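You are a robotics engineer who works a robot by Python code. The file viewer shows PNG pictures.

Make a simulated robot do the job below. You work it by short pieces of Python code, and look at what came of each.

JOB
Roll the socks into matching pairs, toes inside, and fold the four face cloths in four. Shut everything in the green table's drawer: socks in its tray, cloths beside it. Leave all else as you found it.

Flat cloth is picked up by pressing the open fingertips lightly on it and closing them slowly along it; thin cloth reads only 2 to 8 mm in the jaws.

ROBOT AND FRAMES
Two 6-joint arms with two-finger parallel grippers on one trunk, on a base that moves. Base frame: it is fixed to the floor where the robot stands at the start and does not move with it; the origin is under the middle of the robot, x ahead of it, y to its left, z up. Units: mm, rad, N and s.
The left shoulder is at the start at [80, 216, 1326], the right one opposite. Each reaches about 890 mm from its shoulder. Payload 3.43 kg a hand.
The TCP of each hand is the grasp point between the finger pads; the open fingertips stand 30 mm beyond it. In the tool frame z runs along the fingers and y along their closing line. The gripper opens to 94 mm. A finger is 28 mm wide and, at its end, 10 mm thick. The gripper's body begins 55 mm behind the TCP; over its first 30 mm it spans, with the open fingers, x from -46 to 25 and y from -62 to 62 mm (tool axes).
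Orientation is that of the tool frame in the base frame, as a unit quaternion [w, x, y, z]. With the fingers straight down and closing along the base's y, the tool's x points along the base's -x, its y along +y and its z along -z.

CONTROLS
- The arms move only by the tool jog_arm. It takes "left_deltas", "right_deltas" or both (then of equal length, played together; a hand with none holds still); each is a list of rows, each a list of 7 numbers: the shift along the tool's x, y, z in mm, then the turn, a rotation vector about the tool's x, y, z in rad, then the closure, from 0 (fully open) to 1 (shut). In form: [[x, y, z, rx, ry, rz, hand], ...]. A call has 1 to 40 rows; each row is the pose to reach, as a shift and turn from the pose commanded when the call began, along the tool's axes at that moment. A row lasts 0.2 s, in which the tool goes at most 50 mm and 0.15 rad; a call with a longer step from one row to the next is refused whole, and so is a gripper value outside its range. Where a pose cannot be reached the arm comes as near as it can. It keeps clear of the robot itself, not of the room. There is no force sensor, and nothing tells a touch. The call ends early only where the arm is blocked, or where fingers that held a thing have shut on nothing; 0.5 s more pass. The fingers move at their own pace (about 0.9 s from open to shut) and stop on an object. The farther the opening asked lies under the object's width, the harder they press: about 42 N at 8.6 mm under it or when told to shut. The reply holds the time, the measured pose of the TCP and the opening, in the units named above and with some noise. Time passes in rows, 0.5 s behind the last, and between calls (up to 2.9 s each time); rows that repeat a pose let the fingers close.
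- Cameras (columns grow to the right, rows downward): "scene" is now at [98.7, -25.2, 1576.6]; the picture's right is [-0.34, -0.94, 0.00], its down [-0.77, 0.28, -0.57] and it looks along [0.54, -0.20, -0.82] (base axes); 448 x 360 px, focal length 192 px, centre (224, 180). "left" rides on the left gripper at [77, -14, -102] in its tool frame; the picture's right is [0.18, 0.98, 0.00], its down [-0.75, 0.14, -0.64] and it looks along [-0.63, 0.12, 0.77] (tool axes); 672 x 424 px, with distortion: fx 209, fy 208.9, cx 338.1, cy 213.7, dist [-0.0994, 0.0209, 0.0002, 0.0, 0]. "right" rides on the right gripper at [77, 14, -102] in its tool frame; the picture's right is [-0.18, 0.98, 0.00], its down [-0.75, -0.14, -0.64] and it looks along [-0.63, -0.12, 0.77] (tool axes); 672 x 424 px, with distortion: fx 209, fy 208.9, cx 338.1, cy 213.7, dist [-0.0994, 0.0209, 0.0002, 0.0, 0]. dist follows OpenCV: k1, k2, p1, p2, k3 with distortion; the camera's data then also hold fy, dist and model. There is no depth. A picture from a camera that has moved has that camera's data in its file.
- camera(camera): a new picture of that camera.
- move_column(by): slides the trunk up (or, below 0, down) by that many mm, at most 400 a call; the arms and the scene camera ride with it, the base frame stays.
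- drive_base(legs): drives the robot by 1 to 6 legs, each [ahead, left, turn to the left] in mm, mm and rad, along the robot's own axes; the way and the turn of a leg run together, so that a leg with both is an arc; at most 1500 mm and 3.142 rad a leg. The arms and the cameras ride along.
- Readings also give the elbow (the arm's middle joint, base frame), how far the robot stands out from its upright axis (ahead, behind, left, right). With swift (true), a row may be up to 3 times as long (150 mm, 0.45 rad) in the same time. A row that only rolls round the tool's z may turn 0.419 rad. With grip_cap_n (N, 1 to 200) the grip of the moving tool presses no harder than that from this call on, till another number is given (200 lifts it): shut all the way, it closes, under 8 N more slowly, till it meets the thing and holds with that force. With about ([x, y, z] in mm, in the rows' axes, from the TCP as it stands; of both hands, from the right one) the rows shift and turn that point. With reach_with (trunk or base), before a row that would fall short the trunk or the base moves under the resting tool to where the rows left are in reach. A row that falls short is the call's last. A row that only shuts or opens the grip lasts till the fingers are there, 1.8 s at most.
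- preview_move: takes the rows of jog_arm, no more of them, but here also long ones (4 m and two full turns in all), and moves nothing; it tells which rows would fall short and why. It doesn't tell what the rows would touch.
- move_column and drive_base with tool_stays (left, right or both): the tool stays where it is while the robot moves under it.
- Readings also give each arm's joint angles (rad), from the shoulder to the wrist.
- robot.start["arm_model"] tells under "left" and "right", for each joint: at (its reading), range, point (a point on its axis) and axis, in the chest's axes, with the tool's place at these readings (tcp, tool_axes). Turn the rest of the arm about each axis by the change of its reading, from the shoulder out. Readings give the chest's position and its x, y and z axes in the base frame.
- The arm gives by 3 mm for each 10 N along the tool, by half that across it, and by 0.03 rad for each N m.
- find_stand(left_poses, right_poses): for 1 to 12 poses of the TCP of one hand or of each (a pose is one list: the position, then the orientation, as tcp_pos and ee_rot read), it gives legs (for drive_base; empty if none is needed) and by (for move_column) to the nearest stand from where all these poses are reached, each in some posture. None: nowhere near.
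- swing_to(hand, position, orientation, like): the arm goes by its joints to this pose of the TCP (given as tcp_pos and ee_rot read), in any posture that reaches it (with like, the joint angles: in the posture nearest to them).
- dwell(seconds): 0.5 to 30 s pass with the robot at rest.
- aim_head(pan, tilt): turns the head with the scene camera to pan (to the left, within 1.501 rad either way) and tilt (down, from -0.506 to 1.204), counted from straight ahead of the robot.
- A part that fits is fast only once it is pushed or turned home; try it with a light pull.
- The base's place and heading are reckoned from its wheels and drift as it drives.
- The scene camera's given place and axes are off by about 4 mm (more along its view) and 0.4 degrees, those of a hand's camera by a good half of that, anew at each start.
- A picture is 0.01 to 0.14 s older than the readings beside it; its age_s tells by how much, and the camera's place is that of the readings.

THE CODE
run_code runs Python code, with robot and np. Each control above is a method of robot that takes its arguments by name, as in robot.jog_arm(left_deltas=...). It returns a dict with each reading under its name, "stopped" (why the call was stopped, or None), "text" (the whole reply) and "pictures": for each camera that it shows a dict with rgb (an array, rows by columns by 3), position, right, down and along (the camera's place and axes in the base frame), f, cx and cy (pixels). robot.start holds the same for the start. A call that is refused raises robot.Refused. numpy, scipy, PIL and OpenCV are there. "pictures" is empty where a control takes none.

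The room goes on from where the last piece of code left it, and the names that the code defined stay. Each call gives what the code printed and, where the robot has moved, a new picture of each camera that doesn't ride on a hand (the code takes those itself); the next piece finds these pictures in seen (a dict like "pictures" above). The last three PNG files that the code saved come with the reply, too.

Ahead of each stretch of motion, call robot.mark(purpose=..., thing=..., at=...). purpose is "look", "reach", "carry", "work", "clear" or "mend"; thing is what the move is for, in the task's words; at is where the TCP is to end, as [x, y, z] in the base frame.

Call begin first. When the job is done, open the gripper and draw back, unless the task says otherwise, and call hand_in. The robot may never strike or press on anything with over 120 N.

Request:
begin()

```text
The code runs in /workdir/runs/start0.
time: 0.0
left_tcp_pos: [460.1, -27.3, 877.9]
left_ee_rot: [0.0, 0.0, 1.0, 0.0]
left_finger_gap: 93.9
left_joint angles: [-0.569, 0.305, 0.0, 1.67, 0.0, -1.977, 0.569]
left_elbow: [202.0, 138.0, 992.0]
right_tcp_pos: [368.6, -494.6, 834.3]
right_ee_rot: [0.0, 0.0, 1.0, 0.0]
right_finger_gap: 93.9
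right_joint angles: [0.768, 0.143, 0.0, 1.754, 0.0, -1.897, -0.768]
right_elbow: [144.0, -277.0, 973.0]
trunk travel left (down, up): [-657.0, 183.0]
robot x, y, heading: [4.8, -2.1, -0.004]
stands out: [510.0, 410.0, 340.0, 560.0]
chest position: [0.3, -0.1, 1325.9]
chest axes: [[1.0, 0.0, -0.0002], [0.0, 1.0, 0.0001], [0.0002, -0.0001, 1.0]]
head pan, tilt: [-0.351, 0.96]
at 0 s; pictures: scene
```

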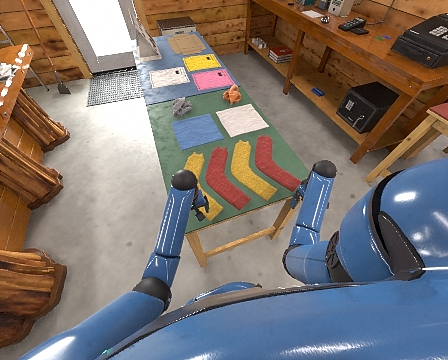

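```python
from PIL import Image
import cv2, json
print(robot.start.keys())
print(robot.start['arm_model'])
print([m for m in dir(robot) if not m.startswith('_')])
def show(p,name,s=2,crop=None):
    im=Image.fromarray(p['rgb'])
    if crop: im=im.crop(crop)
    im=im.resize((int(im.width*s),int(im.height*s)),Image.LANCZOS); im.save(name+'.png')
P={}
for c in ['scene','left','right']:
    r=robot.camera(camera=c); P[c]=r['pictures'][c]
    print({k:v for k,v in P[c].items() if k!='rgb'})
show(P['scene'],'s',3);show(P['left'],'l',2);show(P['right'],'r',2)
print(r['text'])
```

```text
dict_keys(['stopped', 'text', 'time', 'left_tcp_pos', 'left_ee_rot', 'left_finger_gap', 'left_joint angles', 'left_elbow', 'right_tcp_pos', 'right_ee_rot', 'right_finger_gap', 'right_joint angles', 'right_elbow', 'trunk travel left (down, up)', 'robot x, y, heading', 'stands out', 'chest position', 'chest axes', 'head pan, tilt', 'pictures', 'arm_model'])
{'left': {'at': [-0.56898, 0.30613, 0.0, 1.67098, -0.0007, -1.97659, 0.56915], 'range': [[-1.8675, 1.8675], [-1.15192, 2.16421], [0.0, 0.0], [0.03491, 2.56563], [-2.86234, 2.86234], [-2.00713, 2.00713], [-3.00197, 3.00197]], 'point': [[79.7, 215.8, 102.1], [79.7, 215.8, 0.2], [107.4, 198.1, -103.5], [201.6, 137.9, -334.2], [292.5, 79.7, -328.0], [459.6, -27.2, -242.6], [459.7, -27.1, -312.6]], 'axis': [[-0.0002, 0.0001, 1.0], [-0.5388, -0.8425, 0.0], [0.0, 0.0, 0.0], [-0.5388, -0.8425, 0.0], [-0.7738, 0.4949, -0.3954], [-0.5385, -0.8426, -0.0007], [-0.001, -0.0002, 1.0]], 'slides': [False, False, False, False, False, False, False], 'tcp': [459.8, -27.1, -447.6], 'tool_axes': [[-1.0, -0.0005, -0.001], [-0.0005, 1.0, 0.0002], [0.001, 0.0002, -1.0]]}, 'right': {'at': [0.76829, 0.14399, 0.0, 1.75388, -0.00035, -1.89752, -0.76847], 'range': [[-1.8675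, 1.8675], [-1.15192, 2.16421], [0.0, 0.0], [0.03491, 2.56563], [-2.86234, 2.86234], [-2.00713, 2.00713], [-3.00197, 3.00197]], 'point': [[79.7, -215.5, 102.1], [79.7, -215.5, 0.2], [91.0, -226.3, -107.4], [143.5, -277.1, -353.1], [221.3, -352.3, -355.5], [368.3, -494.4, -286.1], [368.3, -494.4, -356.1]], 'axis': [[0.0002, -0.0001, -1.0], [-0.695, -0.719, -0.0001], [0.0, 0.0, 0.0], [-0.695, -0.719, -0.0001], [0.6809, -0.6581, 0.3214], [-0.6951, -0.719, 0.0003], [0.0001, -0.0004, -1.0]], 'slides': [False, False, False, False, False, False, False], 'tcp': [368.3, -494.5, -491.1], 'tool_axes': [[-1.0, 0.0001, -0.0001], [0.0001, 1.0, -0.0004], [0.0001, -0.0004, -1.0]]}}
['Refused', 'start']
{'position': array([  98.7,  -25.2, 1576.6]), 'right': array([-0.343 , -0.9393,  0.    ]), 'down': array([-0.7698,  0.2811, -0.5731]), 'along': array([ 0.5383, -0.1966, -0.8195]), 'f': 192.4, 'cx': 224.0, 'cy': 180.0, 'age_s': 0.026}
{'position': array([383.6, -42.5, 979.1]), 'right': array([-1.866e-01,  9.824e-01,  6.000e-04]), 'down': array([0.7524, 0.1425, 0.643 ]), 'along': array([ 0.6316,  0.1205, -0.7659]), 'f': 209.0, 'cx': 338.1, 'cy': 213.7, 'fy': 208.9, 'dist': array([-0.0994,  0.0209,  0.0002,  0.    ,  0.    ]), 'model': 'radial', 'age_s': 0.034}
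{'position': array([ 291.4, -479.9,  936.5]), 'right': array([1.824e-01, 9.832e-01, 3.000e-04]), 'down': array([ 0.7536, -0.14  ,  0.6423]), 'along': array([ 0.6316, -0.1168, -0.7665]), 'f': 209.0, 'cx': 338.1, 'cy': 213.7, 'fy': 208.9, 'dist': array([-0.0994,  0.0209,  0.0002,  0.    ,  0.    ]), 'model': 'radial', 'age_s': 0.033}
taken
at 0 s; pictures: s.png, l.png, r.png
```

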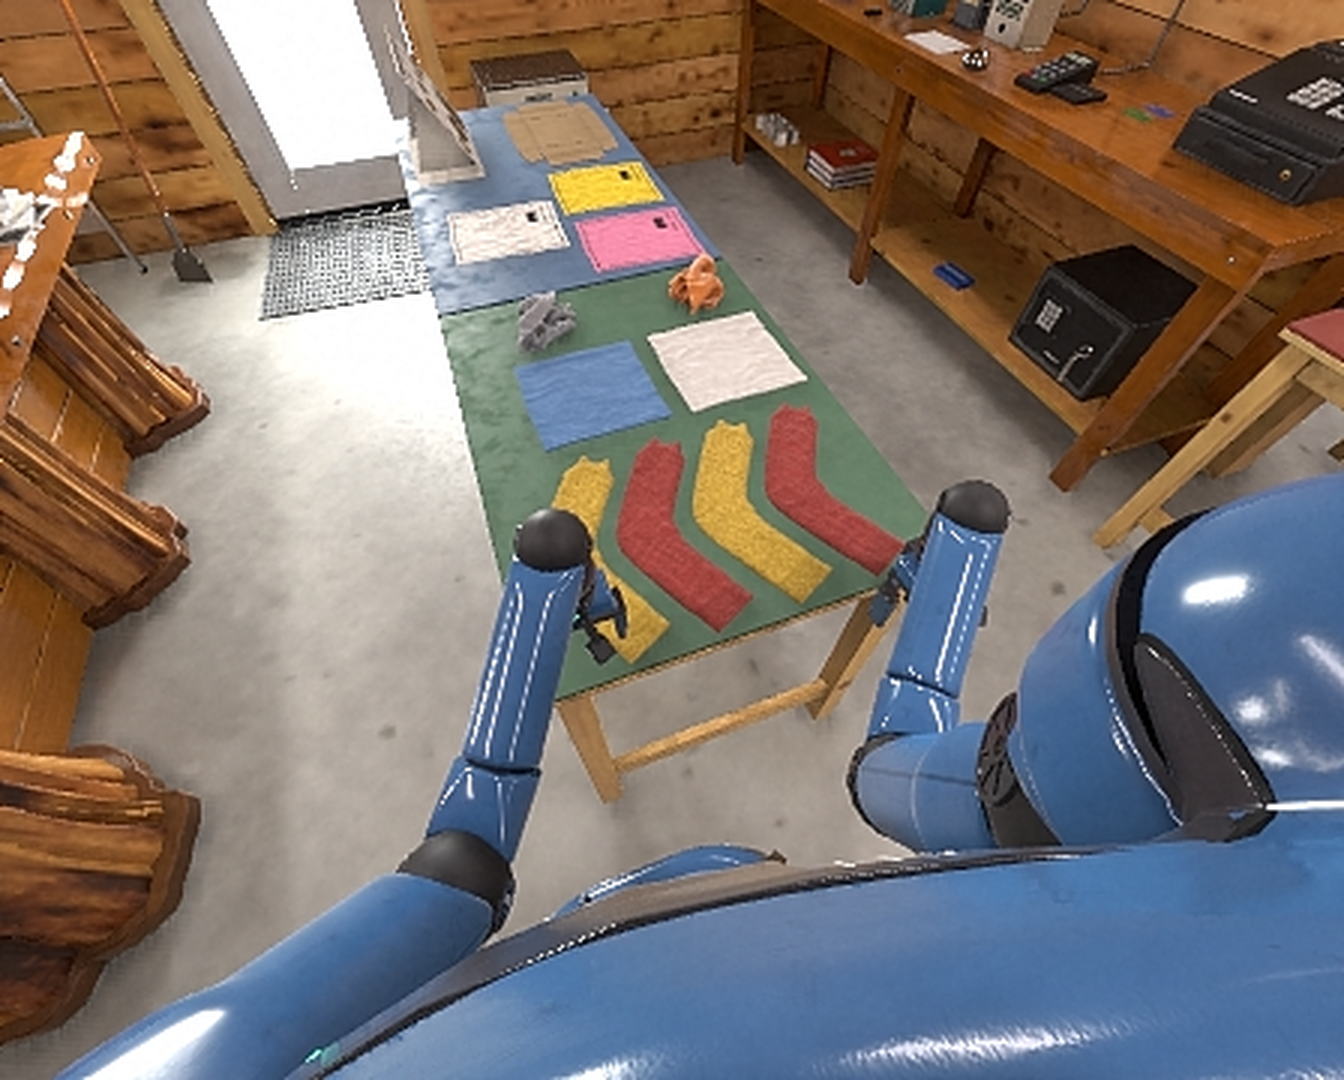

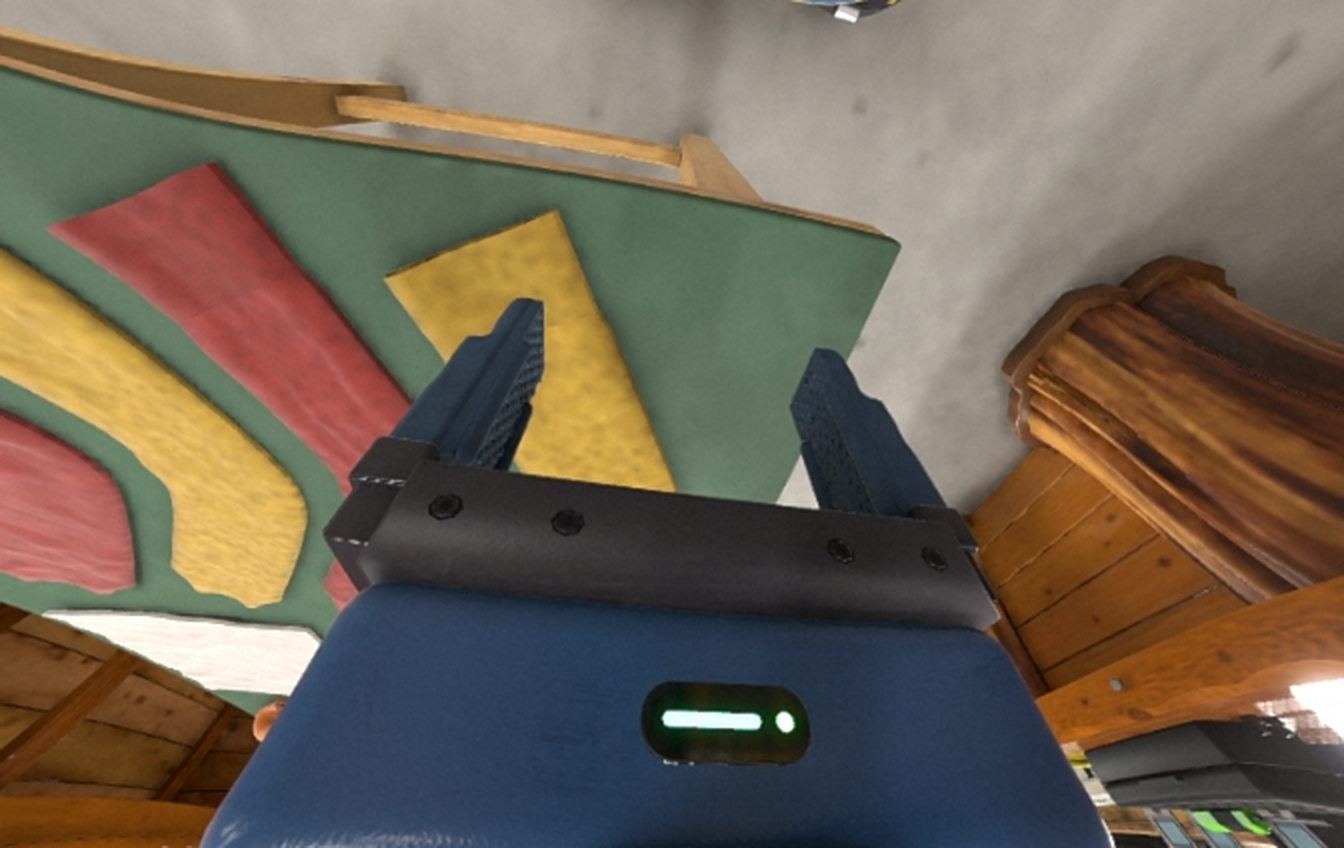

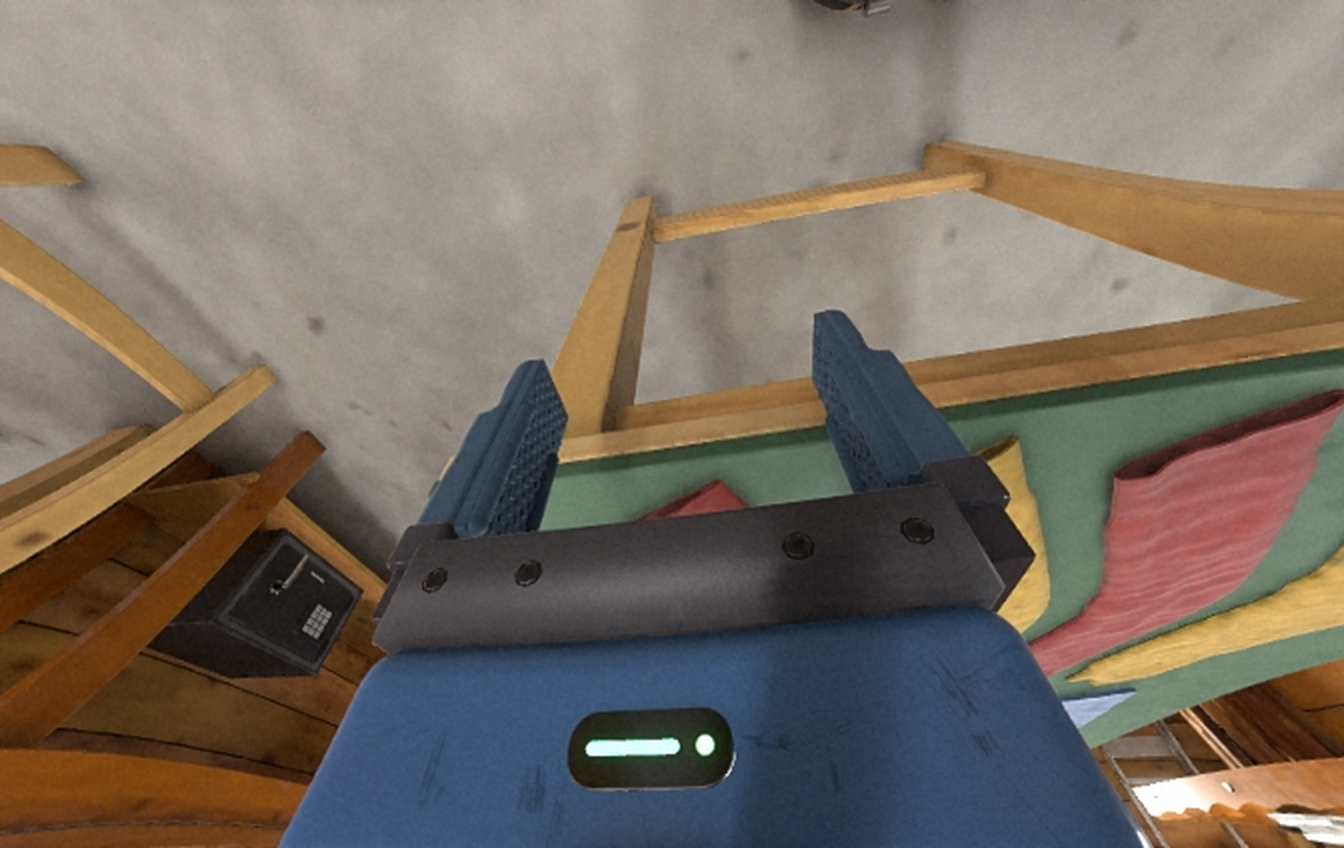

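```python
from scipy.spatial.transform import Rotation as Rot
def ray(p,u,v):
    if 'dist' in p:
        K=np.array([[p['f'],0,p['cx']],[0,p.get('fy',p['f']),p['cy']],[0,0,1.]])
        x,y=cv2.undistortPointsIter(np.array([[[u,v]]],float),K,np.array(p['dist'],float),None,None,(3,100,1e-9))[0,0]
    else: x,y=(u-p['cx'])/p['f'],(v-p['cy'])/p['f']
    d=np.array(p['along'])+x*np.array(p['right'])+y*np.array(p['down'])
    return np.array(p['position'],float),d/np.linalg.norm(d)
def onz(p,u,v,z):
    o,d=ray(p,u,v); return o+d*(z-o[2])/d[2]
def proj(p,X):
    X=np.asarray(X,float)-p['position']
    z=X@p['along']; x=X@p['right']/z; y=X@p['down']/z
    bad=z<=1
    if 'dist' in p:
        k1,k2,p1,p2,k3=p['dist']; r2=x*x+y*y; s=1+k1*r2+k2*r2**2+k3*r2**3
        x,y=x*s+2*p1*x*y+p2*(r2+2*x*x),y*s+p1*(r2+2*y*y)+2*p2*x*y
    u=x*p['f']+p['cx']; v=y*p.get('fy',p['f'])+p['cy']
    return np.stack([np.where(bad,-1e4,u),np.where(bad,-1e4,v)],-1)
def tri(obs):
    A=np.zeros((3,3));b=np.zeros(3);R=[]
    for p,u,v in obs:
        o,d=ray(p,u,v);M=np.eye(3)-np.outer(d,d);A+=M;b+=M@o;R.append((o,M))
    X=np.linalg.solve(A,b);return X.round(1),[round(float(np.linalg.norm(M@(X-o))),1) for o,M in R]
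def top(p,z,xr,yr,s=1.5,name=None,grid=50,pts=None):
    xs=np.arange(xr[1],xr[0],-1/s);ys=np.arange(yr[1],yr[0],-1/s)
    X,Y=np.meshgrid(xs,ys,indexing='ij')
    uv=proj(p,np.stack([X,Y,np.full_like(X,z)],-1)).astype(np.float32)
    im=cv2.remap(p['rgb'],uv[...,0],uv[...,1],cv2.INTER_CUBIC)
    raw=im.copy()
    if grid:
        ov=im.copy()
        for x in range(int(np.ceil(xr[0]/grid))*grid,int(xr[1]),grid):
            r=int(round((xr[1]-x)*s));cv2.line(ov,(0,r),(im.shape[1],r),(255,255,255),1)
        for y in range(int(np.ceil(yr[0]/grid))*grid,int(yr[1]),grid):
            c=int(round((yr[1]-y)*s));cv2.line(ov,(c,0),(c,im.shape[0]),(255,255,255),1)
        im=cv2.addWeighted(im,.7,ov,.3,0)
        for x in range(int(np.ceil(xr[0]/grid))*grid,int(xr[1]),grid):
            r=int(round((xr[1]-x)*s));cv2.putText(im,str(x),(2,r-2),0,.4,(0,255,255),1)
        for y in range(int(np.ceil(yr[0]/grid))*grid,int(yr[1]),grid):
            c=int(round((yr[1]-y)*s));cv2.putText(im,str(y),(c+2,12),0,.4,(0,255,255),1)
    if pts is not None:
        for q in pts: cv2.circle(im,(int((yr[1]-q[1])*s),int((xr[1]-q[0])*s)),3,(255,0,255),-1)
    if name: Image.fromarray(im).save(name+'.png')
    return im
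S,L,R_=P['scene'],P['left'],P['right']
print(tri([(S,722/3-.33,631/3-.33),(L,212/2,163/2),(R_,1340/2,392/2)]))
print(tri([(S,753/3-.33,596/3-.33),(L,49/2,230/2),(R_,1115/2,473/2)]))
print(tri([(S,633/3-.33,663/3-.33),(L,557/2,210/2)]))
print(tri([(S,670/3-.33,624/3-.33),(L,385/2,277/2)]))
print(tri([(S,802/3-.33,602/3-.33),(R_,1015/2,437/2)]))
print(tri([(S,879/3-.33,575/3-.33),(R_,720/2,482/2)]))
```

```text
(array([ 430.5, -220.3,  803.7]), [2.7, 2.9, 2.0])
(array([ 467.1, -290. ,  807.3]), [1.1, 1.3, 0.4])
(array([431.7, -84.8, 790.9]), [0.8, 0.8])
(array([ 464.7, -154.1,  808.1]), [0.2, 0.2])
(array([ 430.7, -354.3,  807.4]), [0.3, 0.3])
(array([ 430.3, -486.4,  811.2]), [1.0, 1.0])
at 0 s; pictures: none, as the robot has not moved
```

```python
top(S,800,(350,1500),(-650,150),1.1,'t')
top(L,800,(380,850),(-600,100),1.7,'tl')
for u,v in [(556,698),(441,316),(723,258),(925,510),(880,586)]: print(onz(S,u/3-.33,v/3-.33,798))
print(onz(L,900/2,245/2,798))
show(S,'s',6,(130,70,320,280))
```

```text
[416.73516791  30.87421081 798.        ]
[1373.78436029   67.99928978  798.        ]
[1379.69082727 -626.37109002  798.        ]
[ 523.05314494 -639.01187249  798.        ]
[ 418.77088052 -486.09031727  798.        ]
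[414.72380405  61.18673795 798.        ]
at 0 s; pictures: t.png, tl.png, s.png
```

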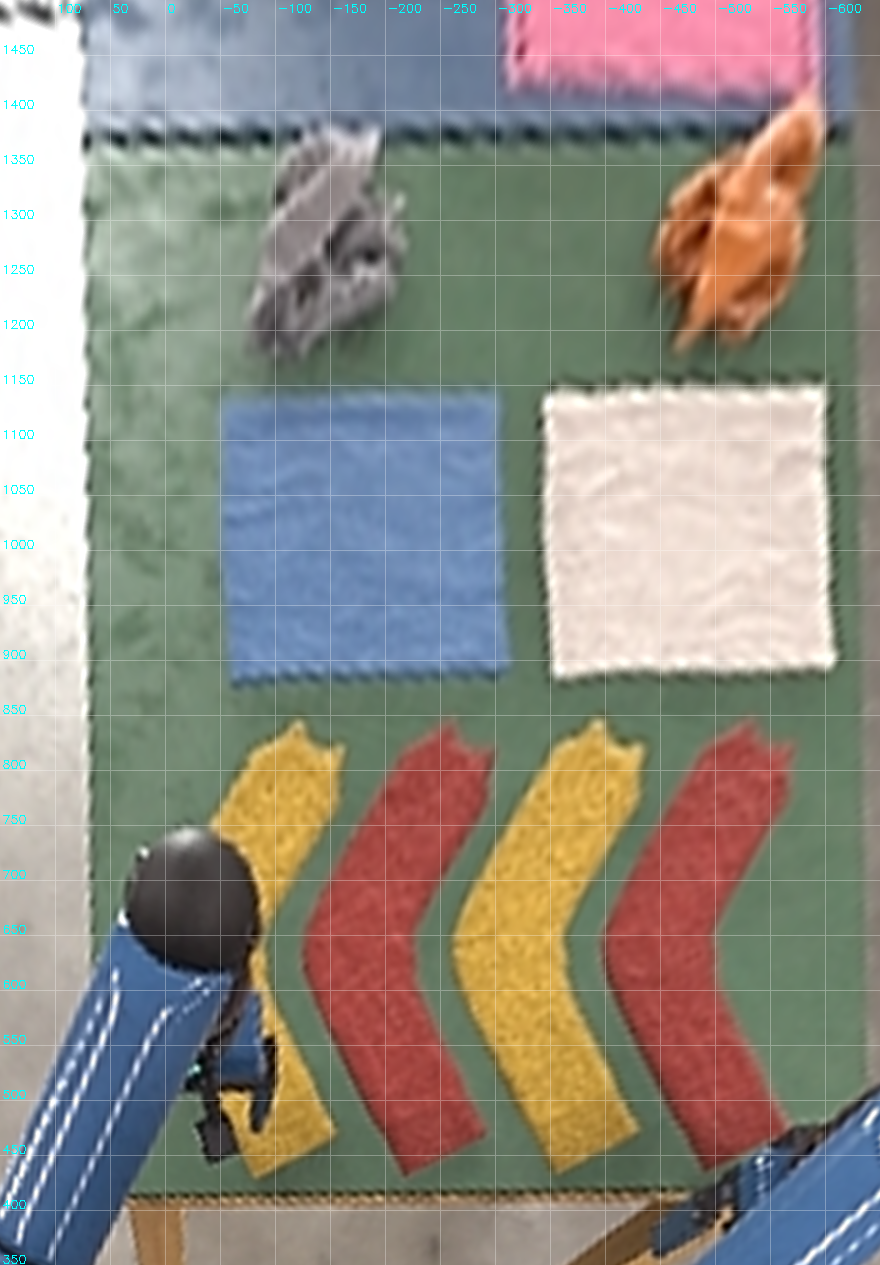

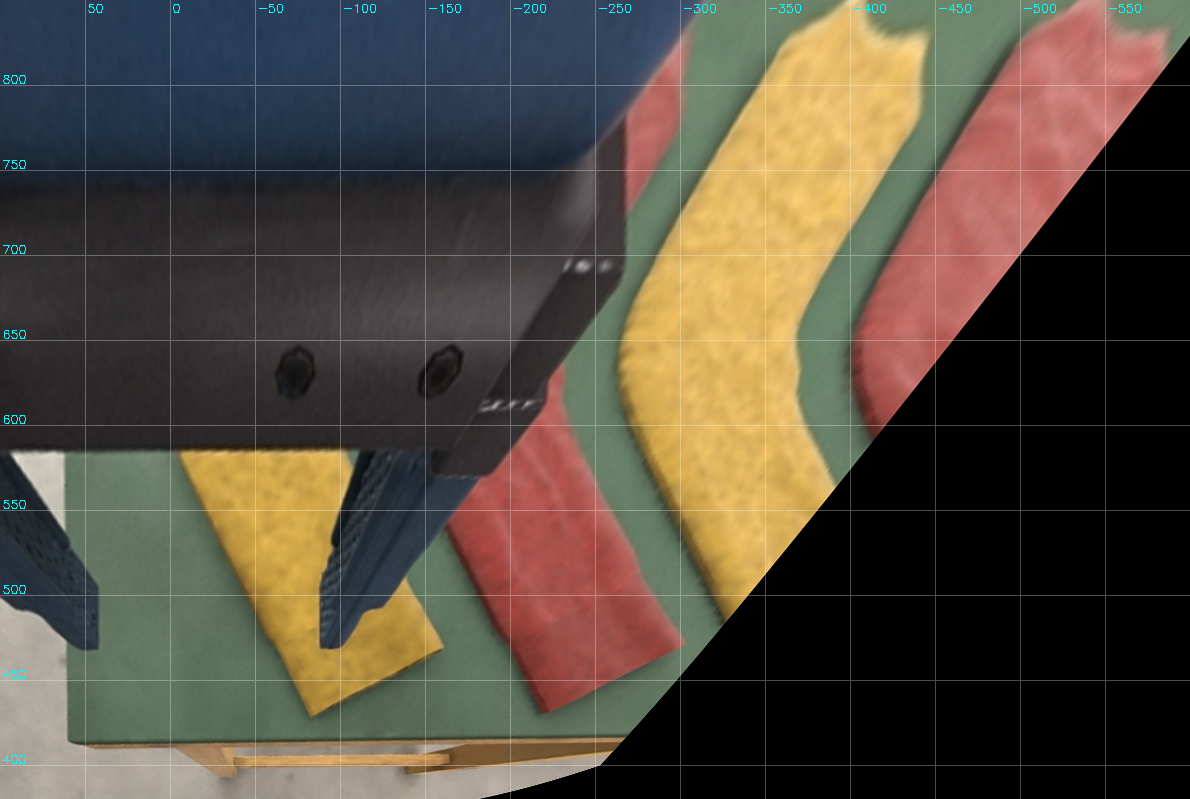

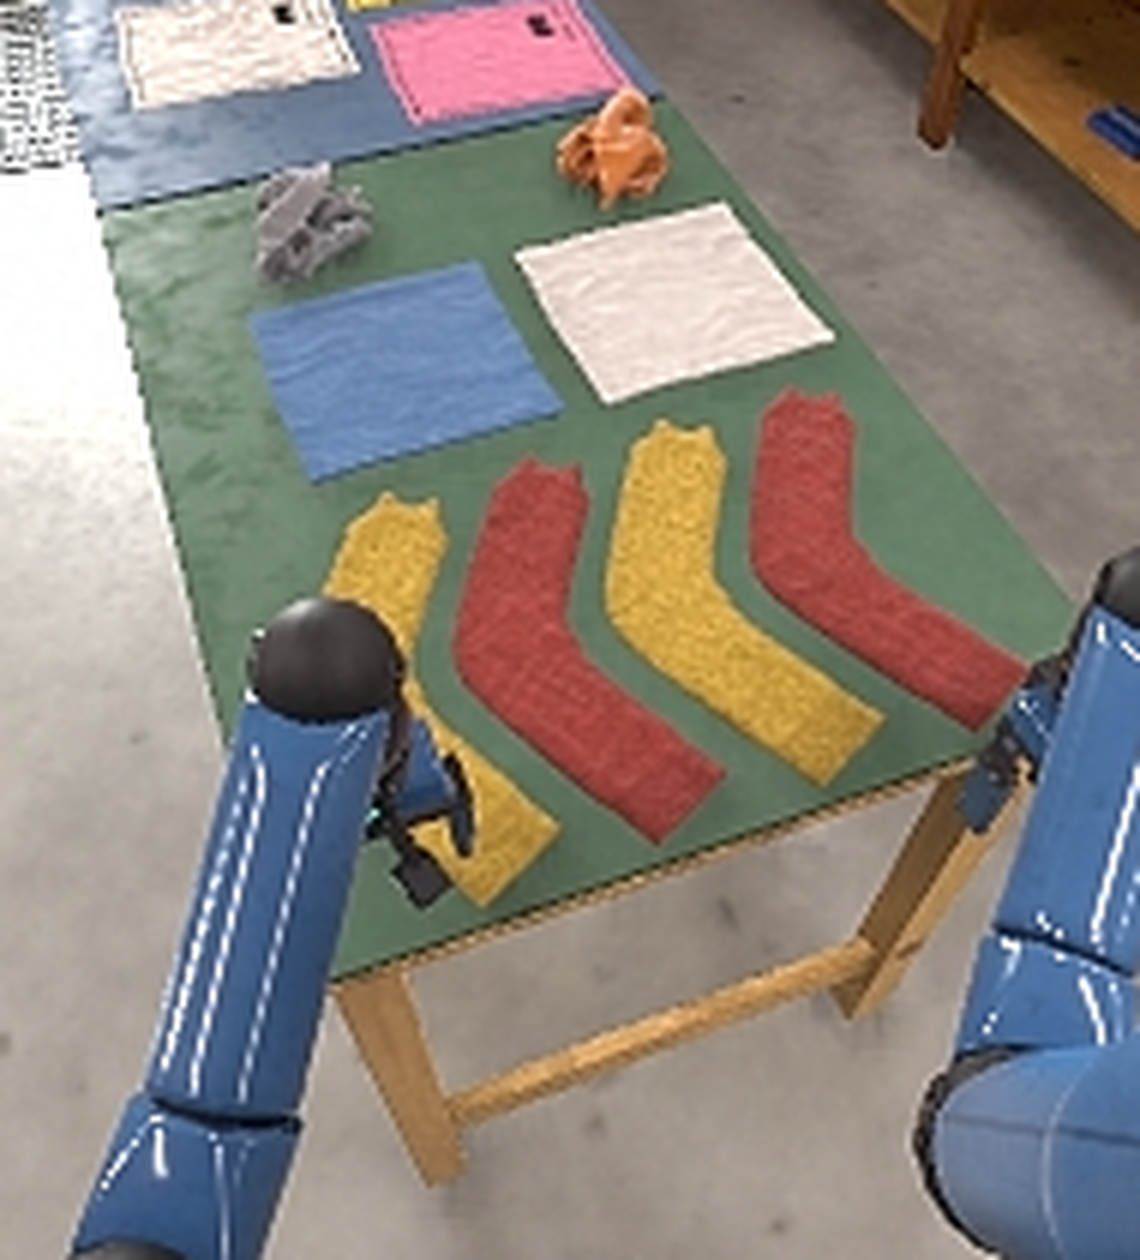

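```python
for n,(u,v) in dict(bench_leg=(1062,487),bench_leg2=(858,281),bench3=(740,163),stool=(1103,545),bear1=(208,405),bear2=(187,560),bear3=(198,810),leg1=(610,803),leg2=(817,718),mat=(262,318),shovel=(210,281)).items():
    print(n,onz(S,u/3-.33,v/3-.33,0).round())
for z in (0,50,100,200): print(z,onz(L,847/2,20/2,z).round(),onz(R_,860/2,12/2,z).round())
print(onz(S,90/3,150/3,900).round(),onz(S,5/3,390/3,900).round())
top(S,0,(-300,2800),(-2000,1700),0.33,'t',grid=200)
show(L,'l',5,(330,0,520,60)); show(R_,'r',5,(330,0,520,60))
```

```text
bench_leg [  879. -1787.     0.]
bench_leg2 [ 2276. -1779.     0.]
bench3 [ 3657. -1763.     0.]
stool [  630. -1738.     0.]
bear1 [2393. 1112.    0.]
bear2 [1606. 1110.    0.]
bear3 [ 769. 1001.    0.]
leg1 [429.  24.   0.]
leg2 [ 442. -571.    0.]
mat [2945.  933.    0.]
shovel [3357. 1183.    0.]
0 [205. 233.   0.] [ 220. -151.    0.]
50 [214. 219.  50.] [ 224. -168.   50.]
100 [223. 205. 100.] [ 227. -186.  100.]
200 [242. 177. 200.] [ 235. -221.  200.]
[2297.  852.  900.] [1244.  798.  900.]
at 0 s; pictures: t.png, l.png, r.png
```

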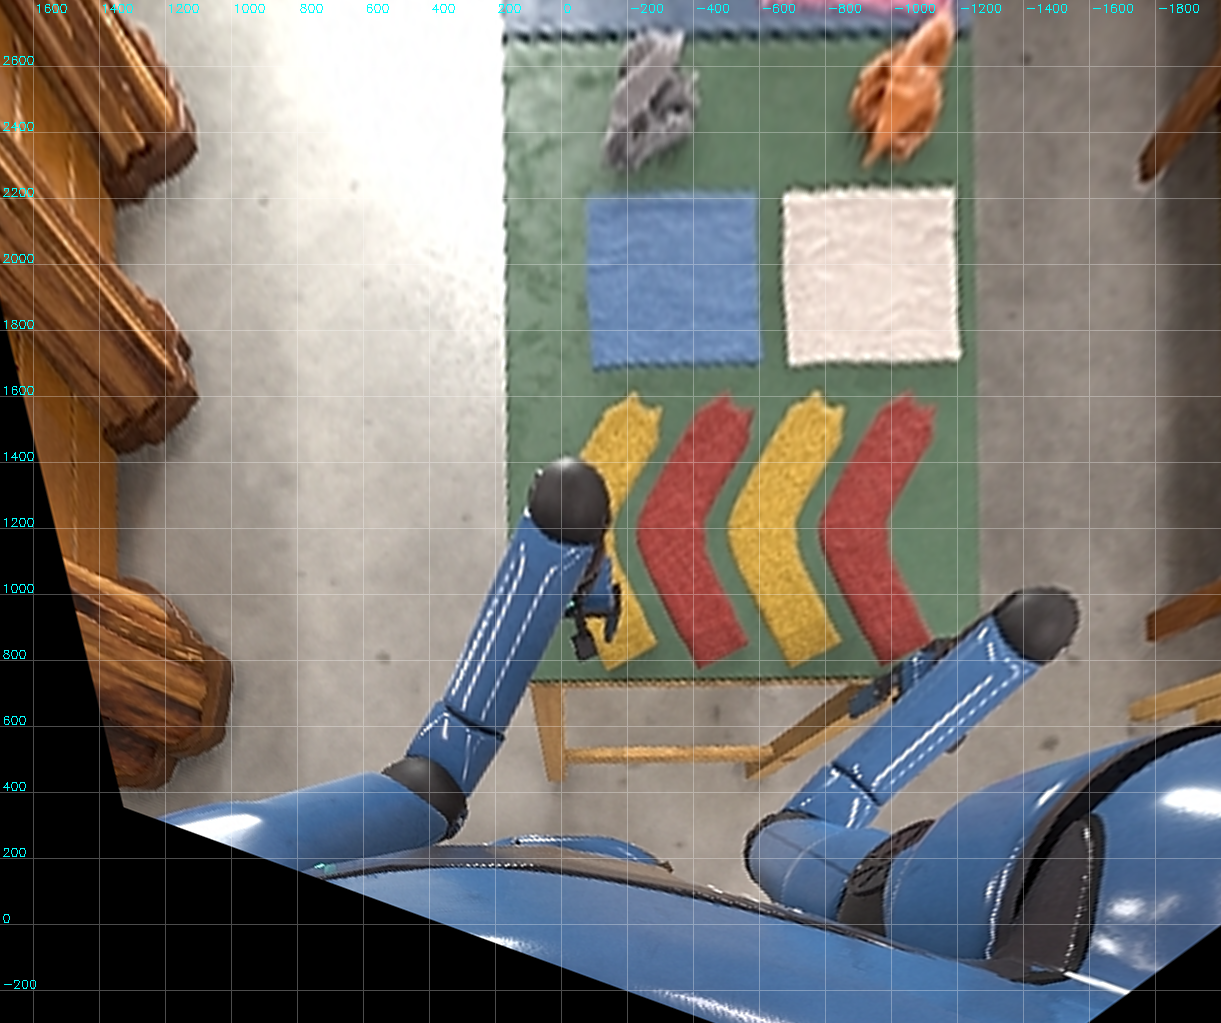

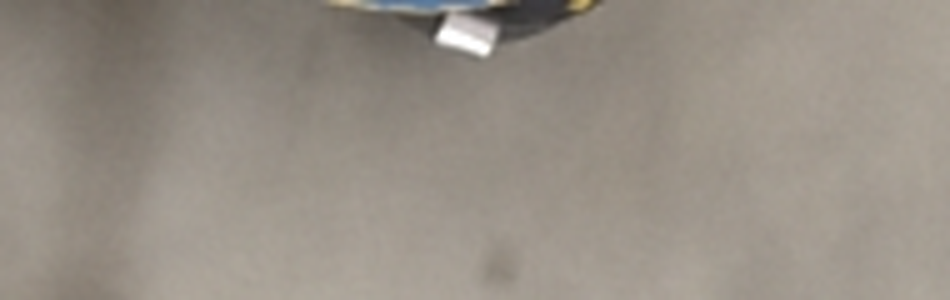

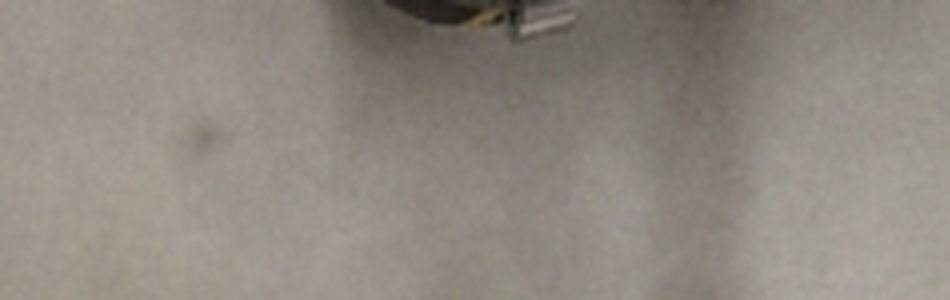

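```python
# table edge height from both hand cameras
def edgez():
    for z in (790,795,800,805):
        a=[onz(L,u/2,v/2,z)[:2].round(1) for u,v in [(0,68),(300,133),(600,182),(890,238)]]
        b=[onz(R_,u/2,v/2,z)[:2].round(1) for u,v in [(565,463),(815,425),(950,407),(1340,351)]]
        print(z,a,b)
edgez()
robot.mark(purpose='look',thing='floor beside the green table',at=[368.6,-494.6,834.3])
r=robot.aim_head(pan=-1.15,tilt=0.75)
print(r['text'])
p=r['pictures'].get('scene') or robot.camera(camera='scene')['pictures']['scene']
show(p,'s',3)
```

```text
790 [array([ 419.6, -281.4]), array([ 417.1, -188.3]), array([417.5, -67.4]), array([414.3,  59.8])] [array([ 424.7, -560.7]), array([ 422.4, -439.2]), array([ 423. , -376.7]), array([ 422.1, -209.7])]
795 [array([ 418.6, -275.1]), array([ 416.2, -184.4]), array([416.6, -66.7]), array([413.5,  57.1])] [array([ 420.2, -557.9]), array([ 417.9, -440.6]), array([ 418.5, -380.3]), array([ 417.6, -218.9])]
800 [array([ 417.7, -268.8]), array([ 415.3, -180.6]), array([415.7, -66.1]), array([412.7,  54.4])] [array([ 415.6, -555.2]), array([ 413.4, -442. ]), array([ 414. , -383.8]), array([ 413.2, -228.1])]
805 [array([ 416.7, -262.5]), array([ 414.4, -176.7]), array([414.8, -65.4]), array([411.9,  51.7])] [array([ 411.1, -552.4]), array([ 408.9, -443.3]), array([ 409.5, -387.3]), array([ 408.7, -237.3])]
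time: 1.5
left_tcp_pos: [460.1, -27.3, 877.9]
left_ee_rot: [0.0, 0.0, 1.0, 0.0]
left_finger_gap: 93.9
left_joint angles: [-0.569, 0.305, 0.0, 1.67, 0.0, -1.977, 0.569]
left_elbow: [202.0, 138.0, 992.0]
right_tcp_pos: [368.6, -494.6, 834.3]
right_ee_rot: [0.0, 0.0, 1.0, 0.0]
right_finger_gap: 93.9
right_joint angles: [0.768, 0.143, 0.0, 1.754, 0.0, -1.897, -0.768]
right_elbow: [144.0, -277.0, 973.0]
trunk travel left (down, up): [-657.0, 183.0]
robot x, y, heading: [4.8, -2.1, -0.004]
stands out: [510.0, 410.0, 340.0, 560.0]
chest position: [0.2, -0.1, 1325.9]
chest axes: [[1.0, 0.0, -0.0002], [0.0, 1.0, 0.0001], [0.0002, -0.0001, 1.0]]
head pan, tilt: [-1.148, 0.75]
at 2 s; pictures: scene, s.png
```

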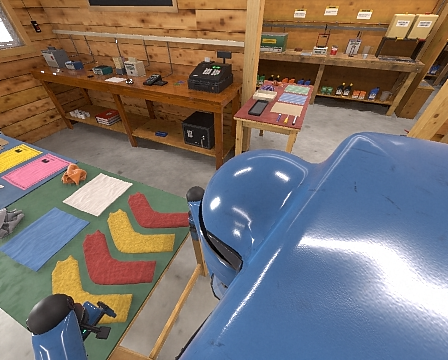

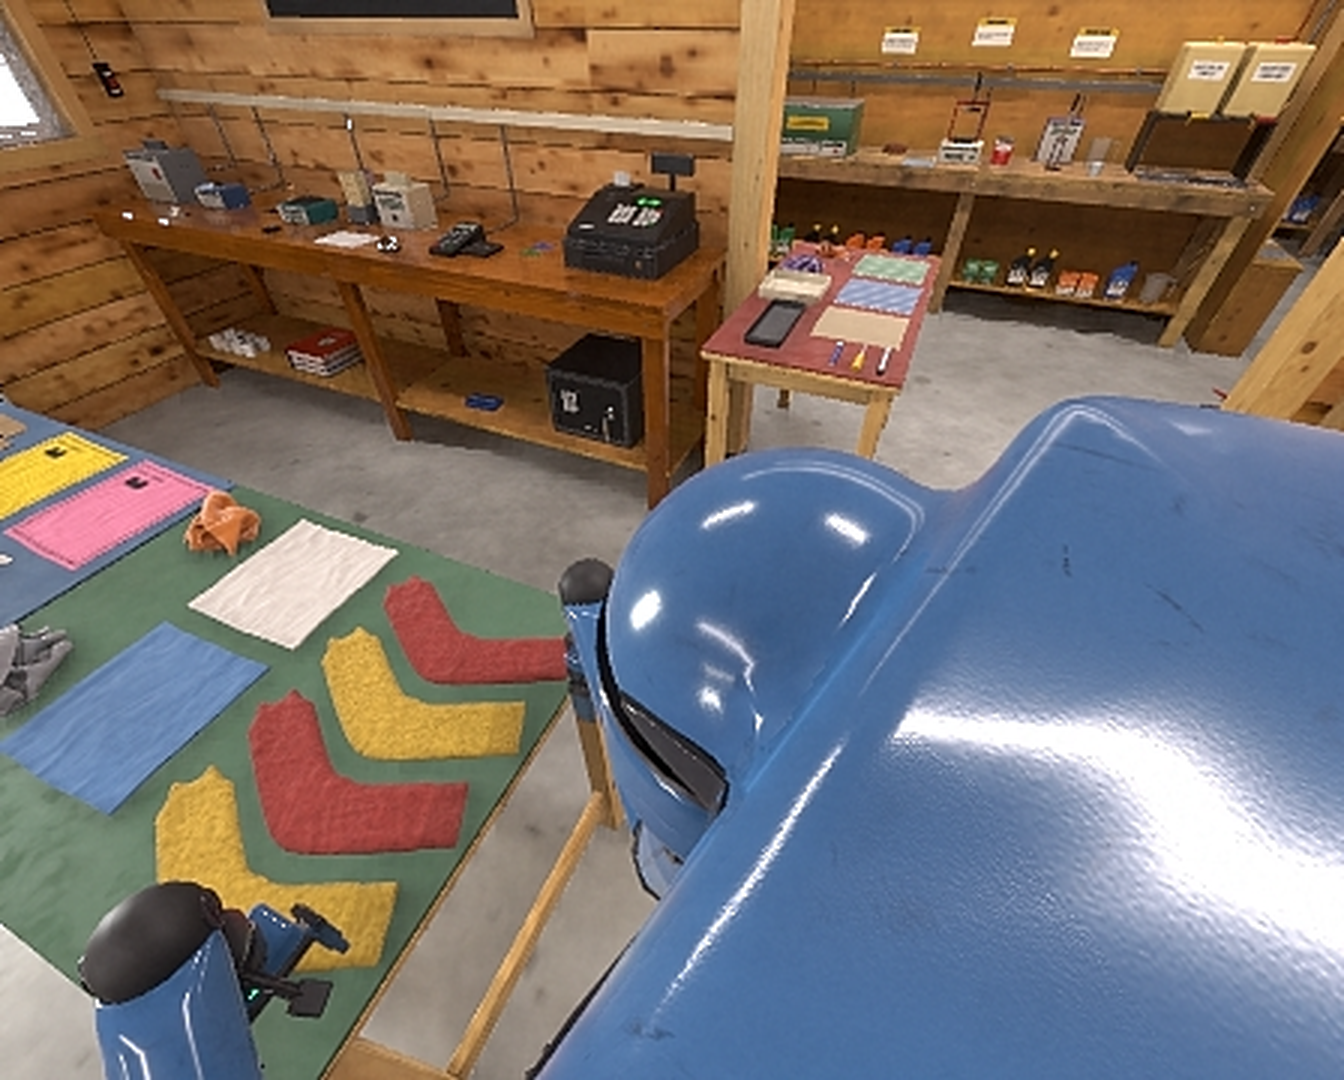

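```python
from scipy.optimize import least_squares
from scipy.spatial.transform import Slerp
ZT=798.
AM=robot.start['arm_model']
ST={}   # last readings
def upd(r):
    for k,v in r.items():
        if k not in('pictures','text','arm_model'): ST[k]=v
    return r
upd(r)
def q2R(q): return Rot.from_quat([q[1],q[2],q[3],q[0]]).as_matrix()
def R2q(R): q=Rot.from_matrix(R).as_quat(); return [float(q[3]),float(q[0]),float(q[1]),float(q[2])]
def rv(v): return Rot.from_rotvec(v).as_matrix()
def chest(): 
    A=np.array(ST['chest axes']).T; return np.array(ST['chest position'],float),Rot.from_matrix(A).as_matrix()
def fkc(h,q,full=False):
    m=AM[h];R=np.eye(3);t=np.zeros(3);pts=[]
    for i in range(7):
        p=np.array(m['point'][i]);pts.append(R@p+t)
        if i==2: continue
        a=np.array(m['axis'][i]);a=a/np.linalg.norm(a);Ri=rv(a*(q[i]-m['at'][i]))
        t=R@(p-Ri@p)+t;R=R@Ri
    T=Rot.from_matrix(np.array(m['tool_axes']).T).as_matrix()
    return (R@np.array(m['tcp'])+t,R@T,np.array(pts)) if full else (R@np.array(m['tcp'])+t,R@T)
def fk(h,q,ch=None,full=False):
    c,C=ch or chest();o=fkc(h,q,True)
    return (c+C@o[0],C@o[1],c+o[2]@C.T) if full else (c+C@o[0],C@o[1])
IDX=[0,1,3,4,5,6]
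def ik(h,p,R,q0=None,ch=None):
    q0=np.array(ST[h+'_joint angles'] if q0 is None else q0,float);rg=np.array(AM[h]['range'])[IDX]
    def f(x):
        q=np.zeros(7);q[IDX]=x;pp,RR=fk(h,q,ch)
        return np.r_[pp-p,200*Rot.from_matrix(RR@R.T).as_rotvec(),0.3*(x-q0[IDX])]
    s=least_squares(f,np.clip(q0[IDX],rg[:,0]+1e-4,rg[:,1]-1e-4),bounds=(rg[:,0],rg[:,1]),max_nfev=60)
    q=np.zeros(7);q[IDX]=s.x;return q,float(np.linalg.norm(s.fun[:6]))
def meas(h): return np.array(ST[h+'_tcp_pos'],float),q2R(ST[h+'_ee_rot'])
CMD={};GAP={'left':94.,'right':94.}
def sync(hs=('left','right')):
    for h in hs: CMD[h]=meas(h)
sync()
def Rdown(yaw=0.,tilt=0.,side=0.):
    # fingers down; camera side towards heading yaw+180; tilt>0: fingers lean to point along the heading; side>0: fingers lean to point to the left of heading
    return rv([0,0,np.radians(yaw)])@rv([np.radians(side),0,0])@rv([0,-np.radians(tilt),0])@np.diag([-1.,1,-1])
def Rzy(z,y):
    z=np.array(z,float);z/=np.linalg.norm(z);y=np.array(y,float);y-=z*(y@z);y/=np.linalg.norm(y);return np.stack([np.cross(y,z),y,z],1)
def tip2tcp(p,R): return np.array(p,float)-30*R[:,2]
def seg(a,b,n=None,v=40.,w=0.13):
    # a,b=(p,R,gap)
    d=np.linalg.norm(np.array(b[0])-a[0]);rr=Rot.from_matrix(a[1].T@b[1]).as_rotvec()
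    if n is None: n=max(1,int(np.ceil(max(d/v,np.linalg.norm(rr)/w))))
    return [(np.array(a[0])+(np.array(b[0])-a[0])*t,a[1]@rv(rr*t),a[2]+(b[2]-a[2])*t) for t in np.arange(1,n+1)/n]
def cur(h): return (CMD[h][0].copy(),CMD[h][1].copy(),GAP[h])
def path(h,wps,start=None,v=40.,w=0.13):
    a=start or cur(h);out=[]
    for wp in wps:
        p=a[0] if wp[0] is None else np.array(wp[0],float);R=a[1] if len(wp)<2 or wp[1] is None else wp[1];g=a[2] if len(wp)<3 or wp[2] is None else wp[2]
        b=(p,R,g);out+=seg(a,b,wp[3] if len(wp)>3 else None,v,w);a=b
    return out
def rows(h,tr,base=None):
    p0,R0=base or CMD[h];out=[]
    for p,R,g in tr:
        out.append([float(x) for x in np.r_[R0.T@(p-p0),Rot.from_matrix(R0.T@R).as_rotvec(),np.clip(1-g/94.,0,1)]])
    return out
def check(h,tr,q0=None,ch=None,every=1,verbose=True):
    q=np.array(ST[h+'_joint angles'] if q0 is None else q0,float);Q=[];E=[]
    for k,(p,R,g) in enumerate(tr):
        if k%every and k!=len(tr)-1: continue
        q,e=ik(h,p,R,q,ch);Q.append(q);E.append(e)
    Q=np.array(Q)
    if verbose: print(h,'n',len(tr),'maxerr %.1f at %d'%(max(E),np.argmax(E)*every),'min',Q.min(0)[IDX].round(2),'max',Q.max(0)[IDX].round(2),'end',Q[-1][IDX].round(2),'maxstep %.2f'%(np.abs(np.diff(Q,axis=0)).max()/every if len(Q)>1 else 0))
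    return Q,np.array(E)
def stat(hs=('left','right')):
    for h in hs:
        p,R=meas(h);print(h,p.round(1),'err',(p-CMD[h][0]).round(1),'rot %.3f'%np.linalg.norm(Rot.from_matrix(R@CMD[h][1].T).as_rotvec()),'gap',ST[h+'_finger_gap'],'q',np.array(ST[h+'_joint angles'])[IDX])
    print('t',ST['time'],'chest',ST['chest position'])
def go(left=None,right=None,quiet=False,**kw):
    T={h:list(t) for h,t in(('left',left),('right',right)) if t}
    n=max(len(t) for t in T.values())
    for t in T.values(): t+=[t[-1]]*(n-len(t))
    nc=int(np.ceil(n/40));sz=int(np.ceil(n/nc))
    for k in range(0,n,sz):
        a={h+'_deltas':rows(h,t[k:k+sz]) for h,t in T.items()}
        r=upd(robot.jog_arm(**a,**kw))
        for h,t in T.items(): e=t[k:k+sz][-1];CMD[h]=(e[0].copy(),e[1].copy());GAP[h]=e[2]
        if r['stopped']:
            print('STOPPED:',r['stopped']);print(r['text']);stat(T);sync(T);return False
    if not quiet: stat(T)
    global LAST;LAST=r
    return True
def cam(c):
    r=upd(robot.camera(camera=c));P[c]=r['pictures'][c];return P[c]
def chat(x,y,hd,z=1326.): return (np.array([x,y,z],float),rv([0,0,np.radians(hd)]))
for h in('left','right'): print(fk(h,ST[h+'_joint angles'])[0],fkc(h,np.zeros(7),True))
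print(robot.preview_move(right_deltas=[[0,0,-100,0,0,0,0]])['text'])
```

```text
[459.24306738 -26.89561339 877.39603385] (array([  79.90993184,  215.70480853, -884.81916405]), array([[-9.99999981e-01,  4.05823737e-05,  1.92368674e-04],
       [ 4.05609466e-05,  9.99999993e-01, -1.11388325e-04],
       [-1.92373194e-04, -1.11380520e-04, -9.99999975e-01]]), array([[ 7.97000000e+01,  2.15800000e+02,  1.02100000e+02],
       [ 7.96977208e+01,  2.15787414e+02,  2.00000803e-01],
       [ 7.97869811e+01,  2.15786488e+02, -1.08585394e+02],
       [ 1.16850482e+02,  2.15791752e+02, -3.62251447e+02],
       [ 7.98845806e+01,  2.15722491e+02, -4.63848727e+02],
       [ 7.99265287e+01,  2.15666054e+02, -6.79819038e+02],
       [ 7.99189699e+01,  2.15746861e+02, -7.49819134e+02]]))
[ 368.26844338 -494.16579264  834.31728395] (array([  79.71966287, -215.55866855, -884.77666404]), array([[-9.99999988e-01,  1.56314505e-04, -1.34111599e-05],
       [ 1.56313495e-04,  9.99999985e-01,  7.52939694e-05],
       [ 1.34229293e-05,  7.52918722e-05, -9.99999997e-01]]), array([[ 7.97000000e+01, -2.15500000e+02,  1.02100000e+02],
       [ 7.96986436e+01, -2.15517025e+02,  2.00001431e-01],
       [ 7.97264168e+01, -2.15446781e+02, -1.08529407e+02],
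       [ 1.16764817e+02, -2.15531126e+02, -3.62169960e+02],
       [ 7.97279854e+01, -2.15530924e+02, -4.63865157e+02],
       [ 7.97604036e+01, -2.15543373e+02, -6.79776640e+02],
       [ 7.97349733e+01, -2.15522835e+02, -7.49776633e+02]]))
right hand would fall short: row 1 (row 1: joint 5 at its end (1 is at the shoulder); short by 62.0 mm and 0.0 rad; the last pose is in reach with the trunk moved by 100.0 mm; with reach_with the robot looks for a place from which the rows are in reach)
at 2 s; pictures: scene
```

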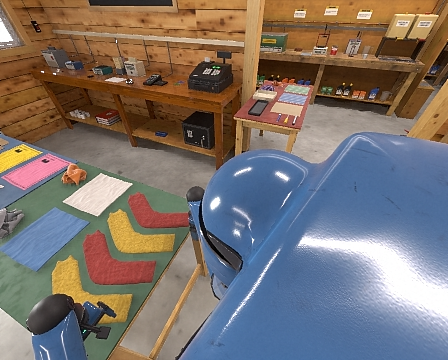

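```python
def reach(dz,tilt):
    ok=[]
    l1=np.hypot(37,362.3);a1=np.arctan2(37,362.3);l2=np.hypot(37,317.5);a2=np.arctan2(37,317.5)
    for r_ in range(100,900,5):
        t=np.radians(tilt);wx=r_-205*np.sin(t);wz=dz-205*np.cos(t);d=np.hypot(wx,wz)
        if d>l1+l2-1: continue
        e=np.arccos(np.clip((d*d-l1*l1-l2*l2)/(2*l1*l2),-1,1));q4=e+a1+a2
        q2=np.arctan2(wx,wz)-np.arctan2(l2*np.sin(e),l1+l2*np.cos(e))-a1
        if q4<2.56 and abs(q2+q4-t)<1.99 and -1.15<q2<2.16: ok.append(r_)
    return (ok[0],ok[-1]) if ok else None
for dz in range(200,760,50): print(dz,[(t,reach(dz,t)) for t in(-20,0,15,30,45,60)])
```

```text
200 [(-20, None), (0, (660, 680)), (15, (645, 735)), (30, (580, 780)), (45, (430, 825)), (60, (430, 850))]
250 [(-20, None), (0, (645, 680)), (15, (615, 730)), (30, (515, 780)), (45, (395, 815)), (60, (405, 840))]
300 [(-20, None), (0, (620, 675)), (15, (565, 725)), (30, (390, 770)), (45, (370, 805)), (60, (365, 830))]
350 [(-20, (585, 590)), (0, (580, 665)), (15, (495, 715)), (30, (310, 760)), (45, (320, 795)), (60, (285, 810))]
400 [(-20, (560, 580)), (0, (525, 650)), (15, (235, 705)), (30, (255, 745)), (45, (235, 775)), (60, (160, 790))]
450 [(-20, (525, 560)), (0, (115, 635)), (15, (150, 685)), (30, (100, 725)), (45, (125, 755)), (60, (140, 765))]
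500 [(-20, (470, 535)), (0, (100, 615)), (15, (100, 665)), (30, (100, 700)), (45, (100, 725)), (60, (100, 730))]
550 [(-20, (100, 510)), (0, (100, 585)), (15, (100, 635)), (30, (100, 670)), (45, (100, 690)), (60, (100, 690))]
600 [(-20, (100, 475)), (0, (100, 555)), (15, (100, 605)), (30, (100, 635)), (45, (100, 650)), (60, (100, 645))]
650 [(-20, (100, 435)), (0, (100, 515)), (15, (100, 560)), (30, (100, 595)), (45, (100, 600)), (60, (100, 585))]
700 [(-20, (100, 385)), (0, (100, 470)), (15, (100, 515)), (30, (100, 540)), (45, (100, 540)), (60, (100, 505))]
750 [(-20, (100, 320)), (0, (100, 410)), (15, (100, 455)), (30, (100, 470)), (45, (100, 460)), (60, (100, 390))]
at 2 s; pictures: none, as the robot has not moved
```

```python
tl=path('left',[([420,200,960],Rdown(0,30),50)])
tr=path('right',[([368,-480,875],Rdown(0,10),80),([400,-380,960],Rdown(0,30),50)])
check('left',tl);check('right',tr)
robot.mark(purpose='reach',thing='socks, from the long side of the green table',at=[810,-400,960])
go(tl,tr)
r=upd(robot.drive_base(legs=[[0,-600,0]]));print(r['text']);sync()
show(cam('right'),'r',2);show(cam('left'),'l',2)
```

```text
left n 7 maxerr 0.0 at 6 min [-0.53 -0.18  1.82 -0.11 -1.98  0.05] max [-0.07  0.23  2.45 -0.03 -1.74  0.51] end [-0.07 -0.18  2.45 -0.03 -1.74  0.05] maxstep 0.14
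right n 6 maxerr 0.0 at 5 min [ 0.65 -0.09  1.86  0.07 -1.91 -0.76] max [ 0.81  0.11  2.36  0.32 -1.82 -0.5 ] end [ 0.65 -0.09  2.36  0.32 -1.82 -0.5 ] maxstep 0.11
left [419.  200.2 960.6] err [-1.   0.2  0.6] rot 0.004 gap 49.8 q [-0.063 -0.185  2.452 -0.028 -1.745  0.049]
right [ 400.  -380.   960.1] err [0.  0.  0.1] rot 0.006 gap 49.8 q [ 0.648 -0.082  2.353  0.318 -1.831 -0.499]
t 3.4 chest [-0.3, -0.2, 1325.9]
time: 7.4
left_tcp_pos: [419.8, -408.6, 959.9]
left_ee_rot: [0.257, 0.003, 0.966, -0.002]
left_finger_gap: 49.8
left_joint angles: [-0.065, -0.182, 0.0, 2.449, -0.031, -1.747, 0.051]
left_elbow: [51.0, -390.0, 963.0]
right_tcp_pos: [396.6, -988.4, 960.6]
right_ee_rot: [0.257, 0.001, 0.966, 0.0]
right_finger_gap: 49.8
right_joint angles: [0.648, -0.084, 0.0, 2.354, 0.319, -1.833, -0.499]
right_elbow: [83.0, -828.0, 962.0]
trunk travel left (down, up): [-657.0, 183.0]
robot x, y, heading: [0.1, -608.2, -0.009]
stands out: [450.0, 410.0, 360.0, 430.0]
chest position: [-0.9, -605.7, 1325.9]
chest axes: [[1.0, -0.0062, -0.0001], [0.0062, 1.0, -0.0015], [0.0001, 0.0015, 1.0]]
head pan, tilt: [-1.148, 0.75]
at 7 s; pictures: scene, r.png, l.png
```

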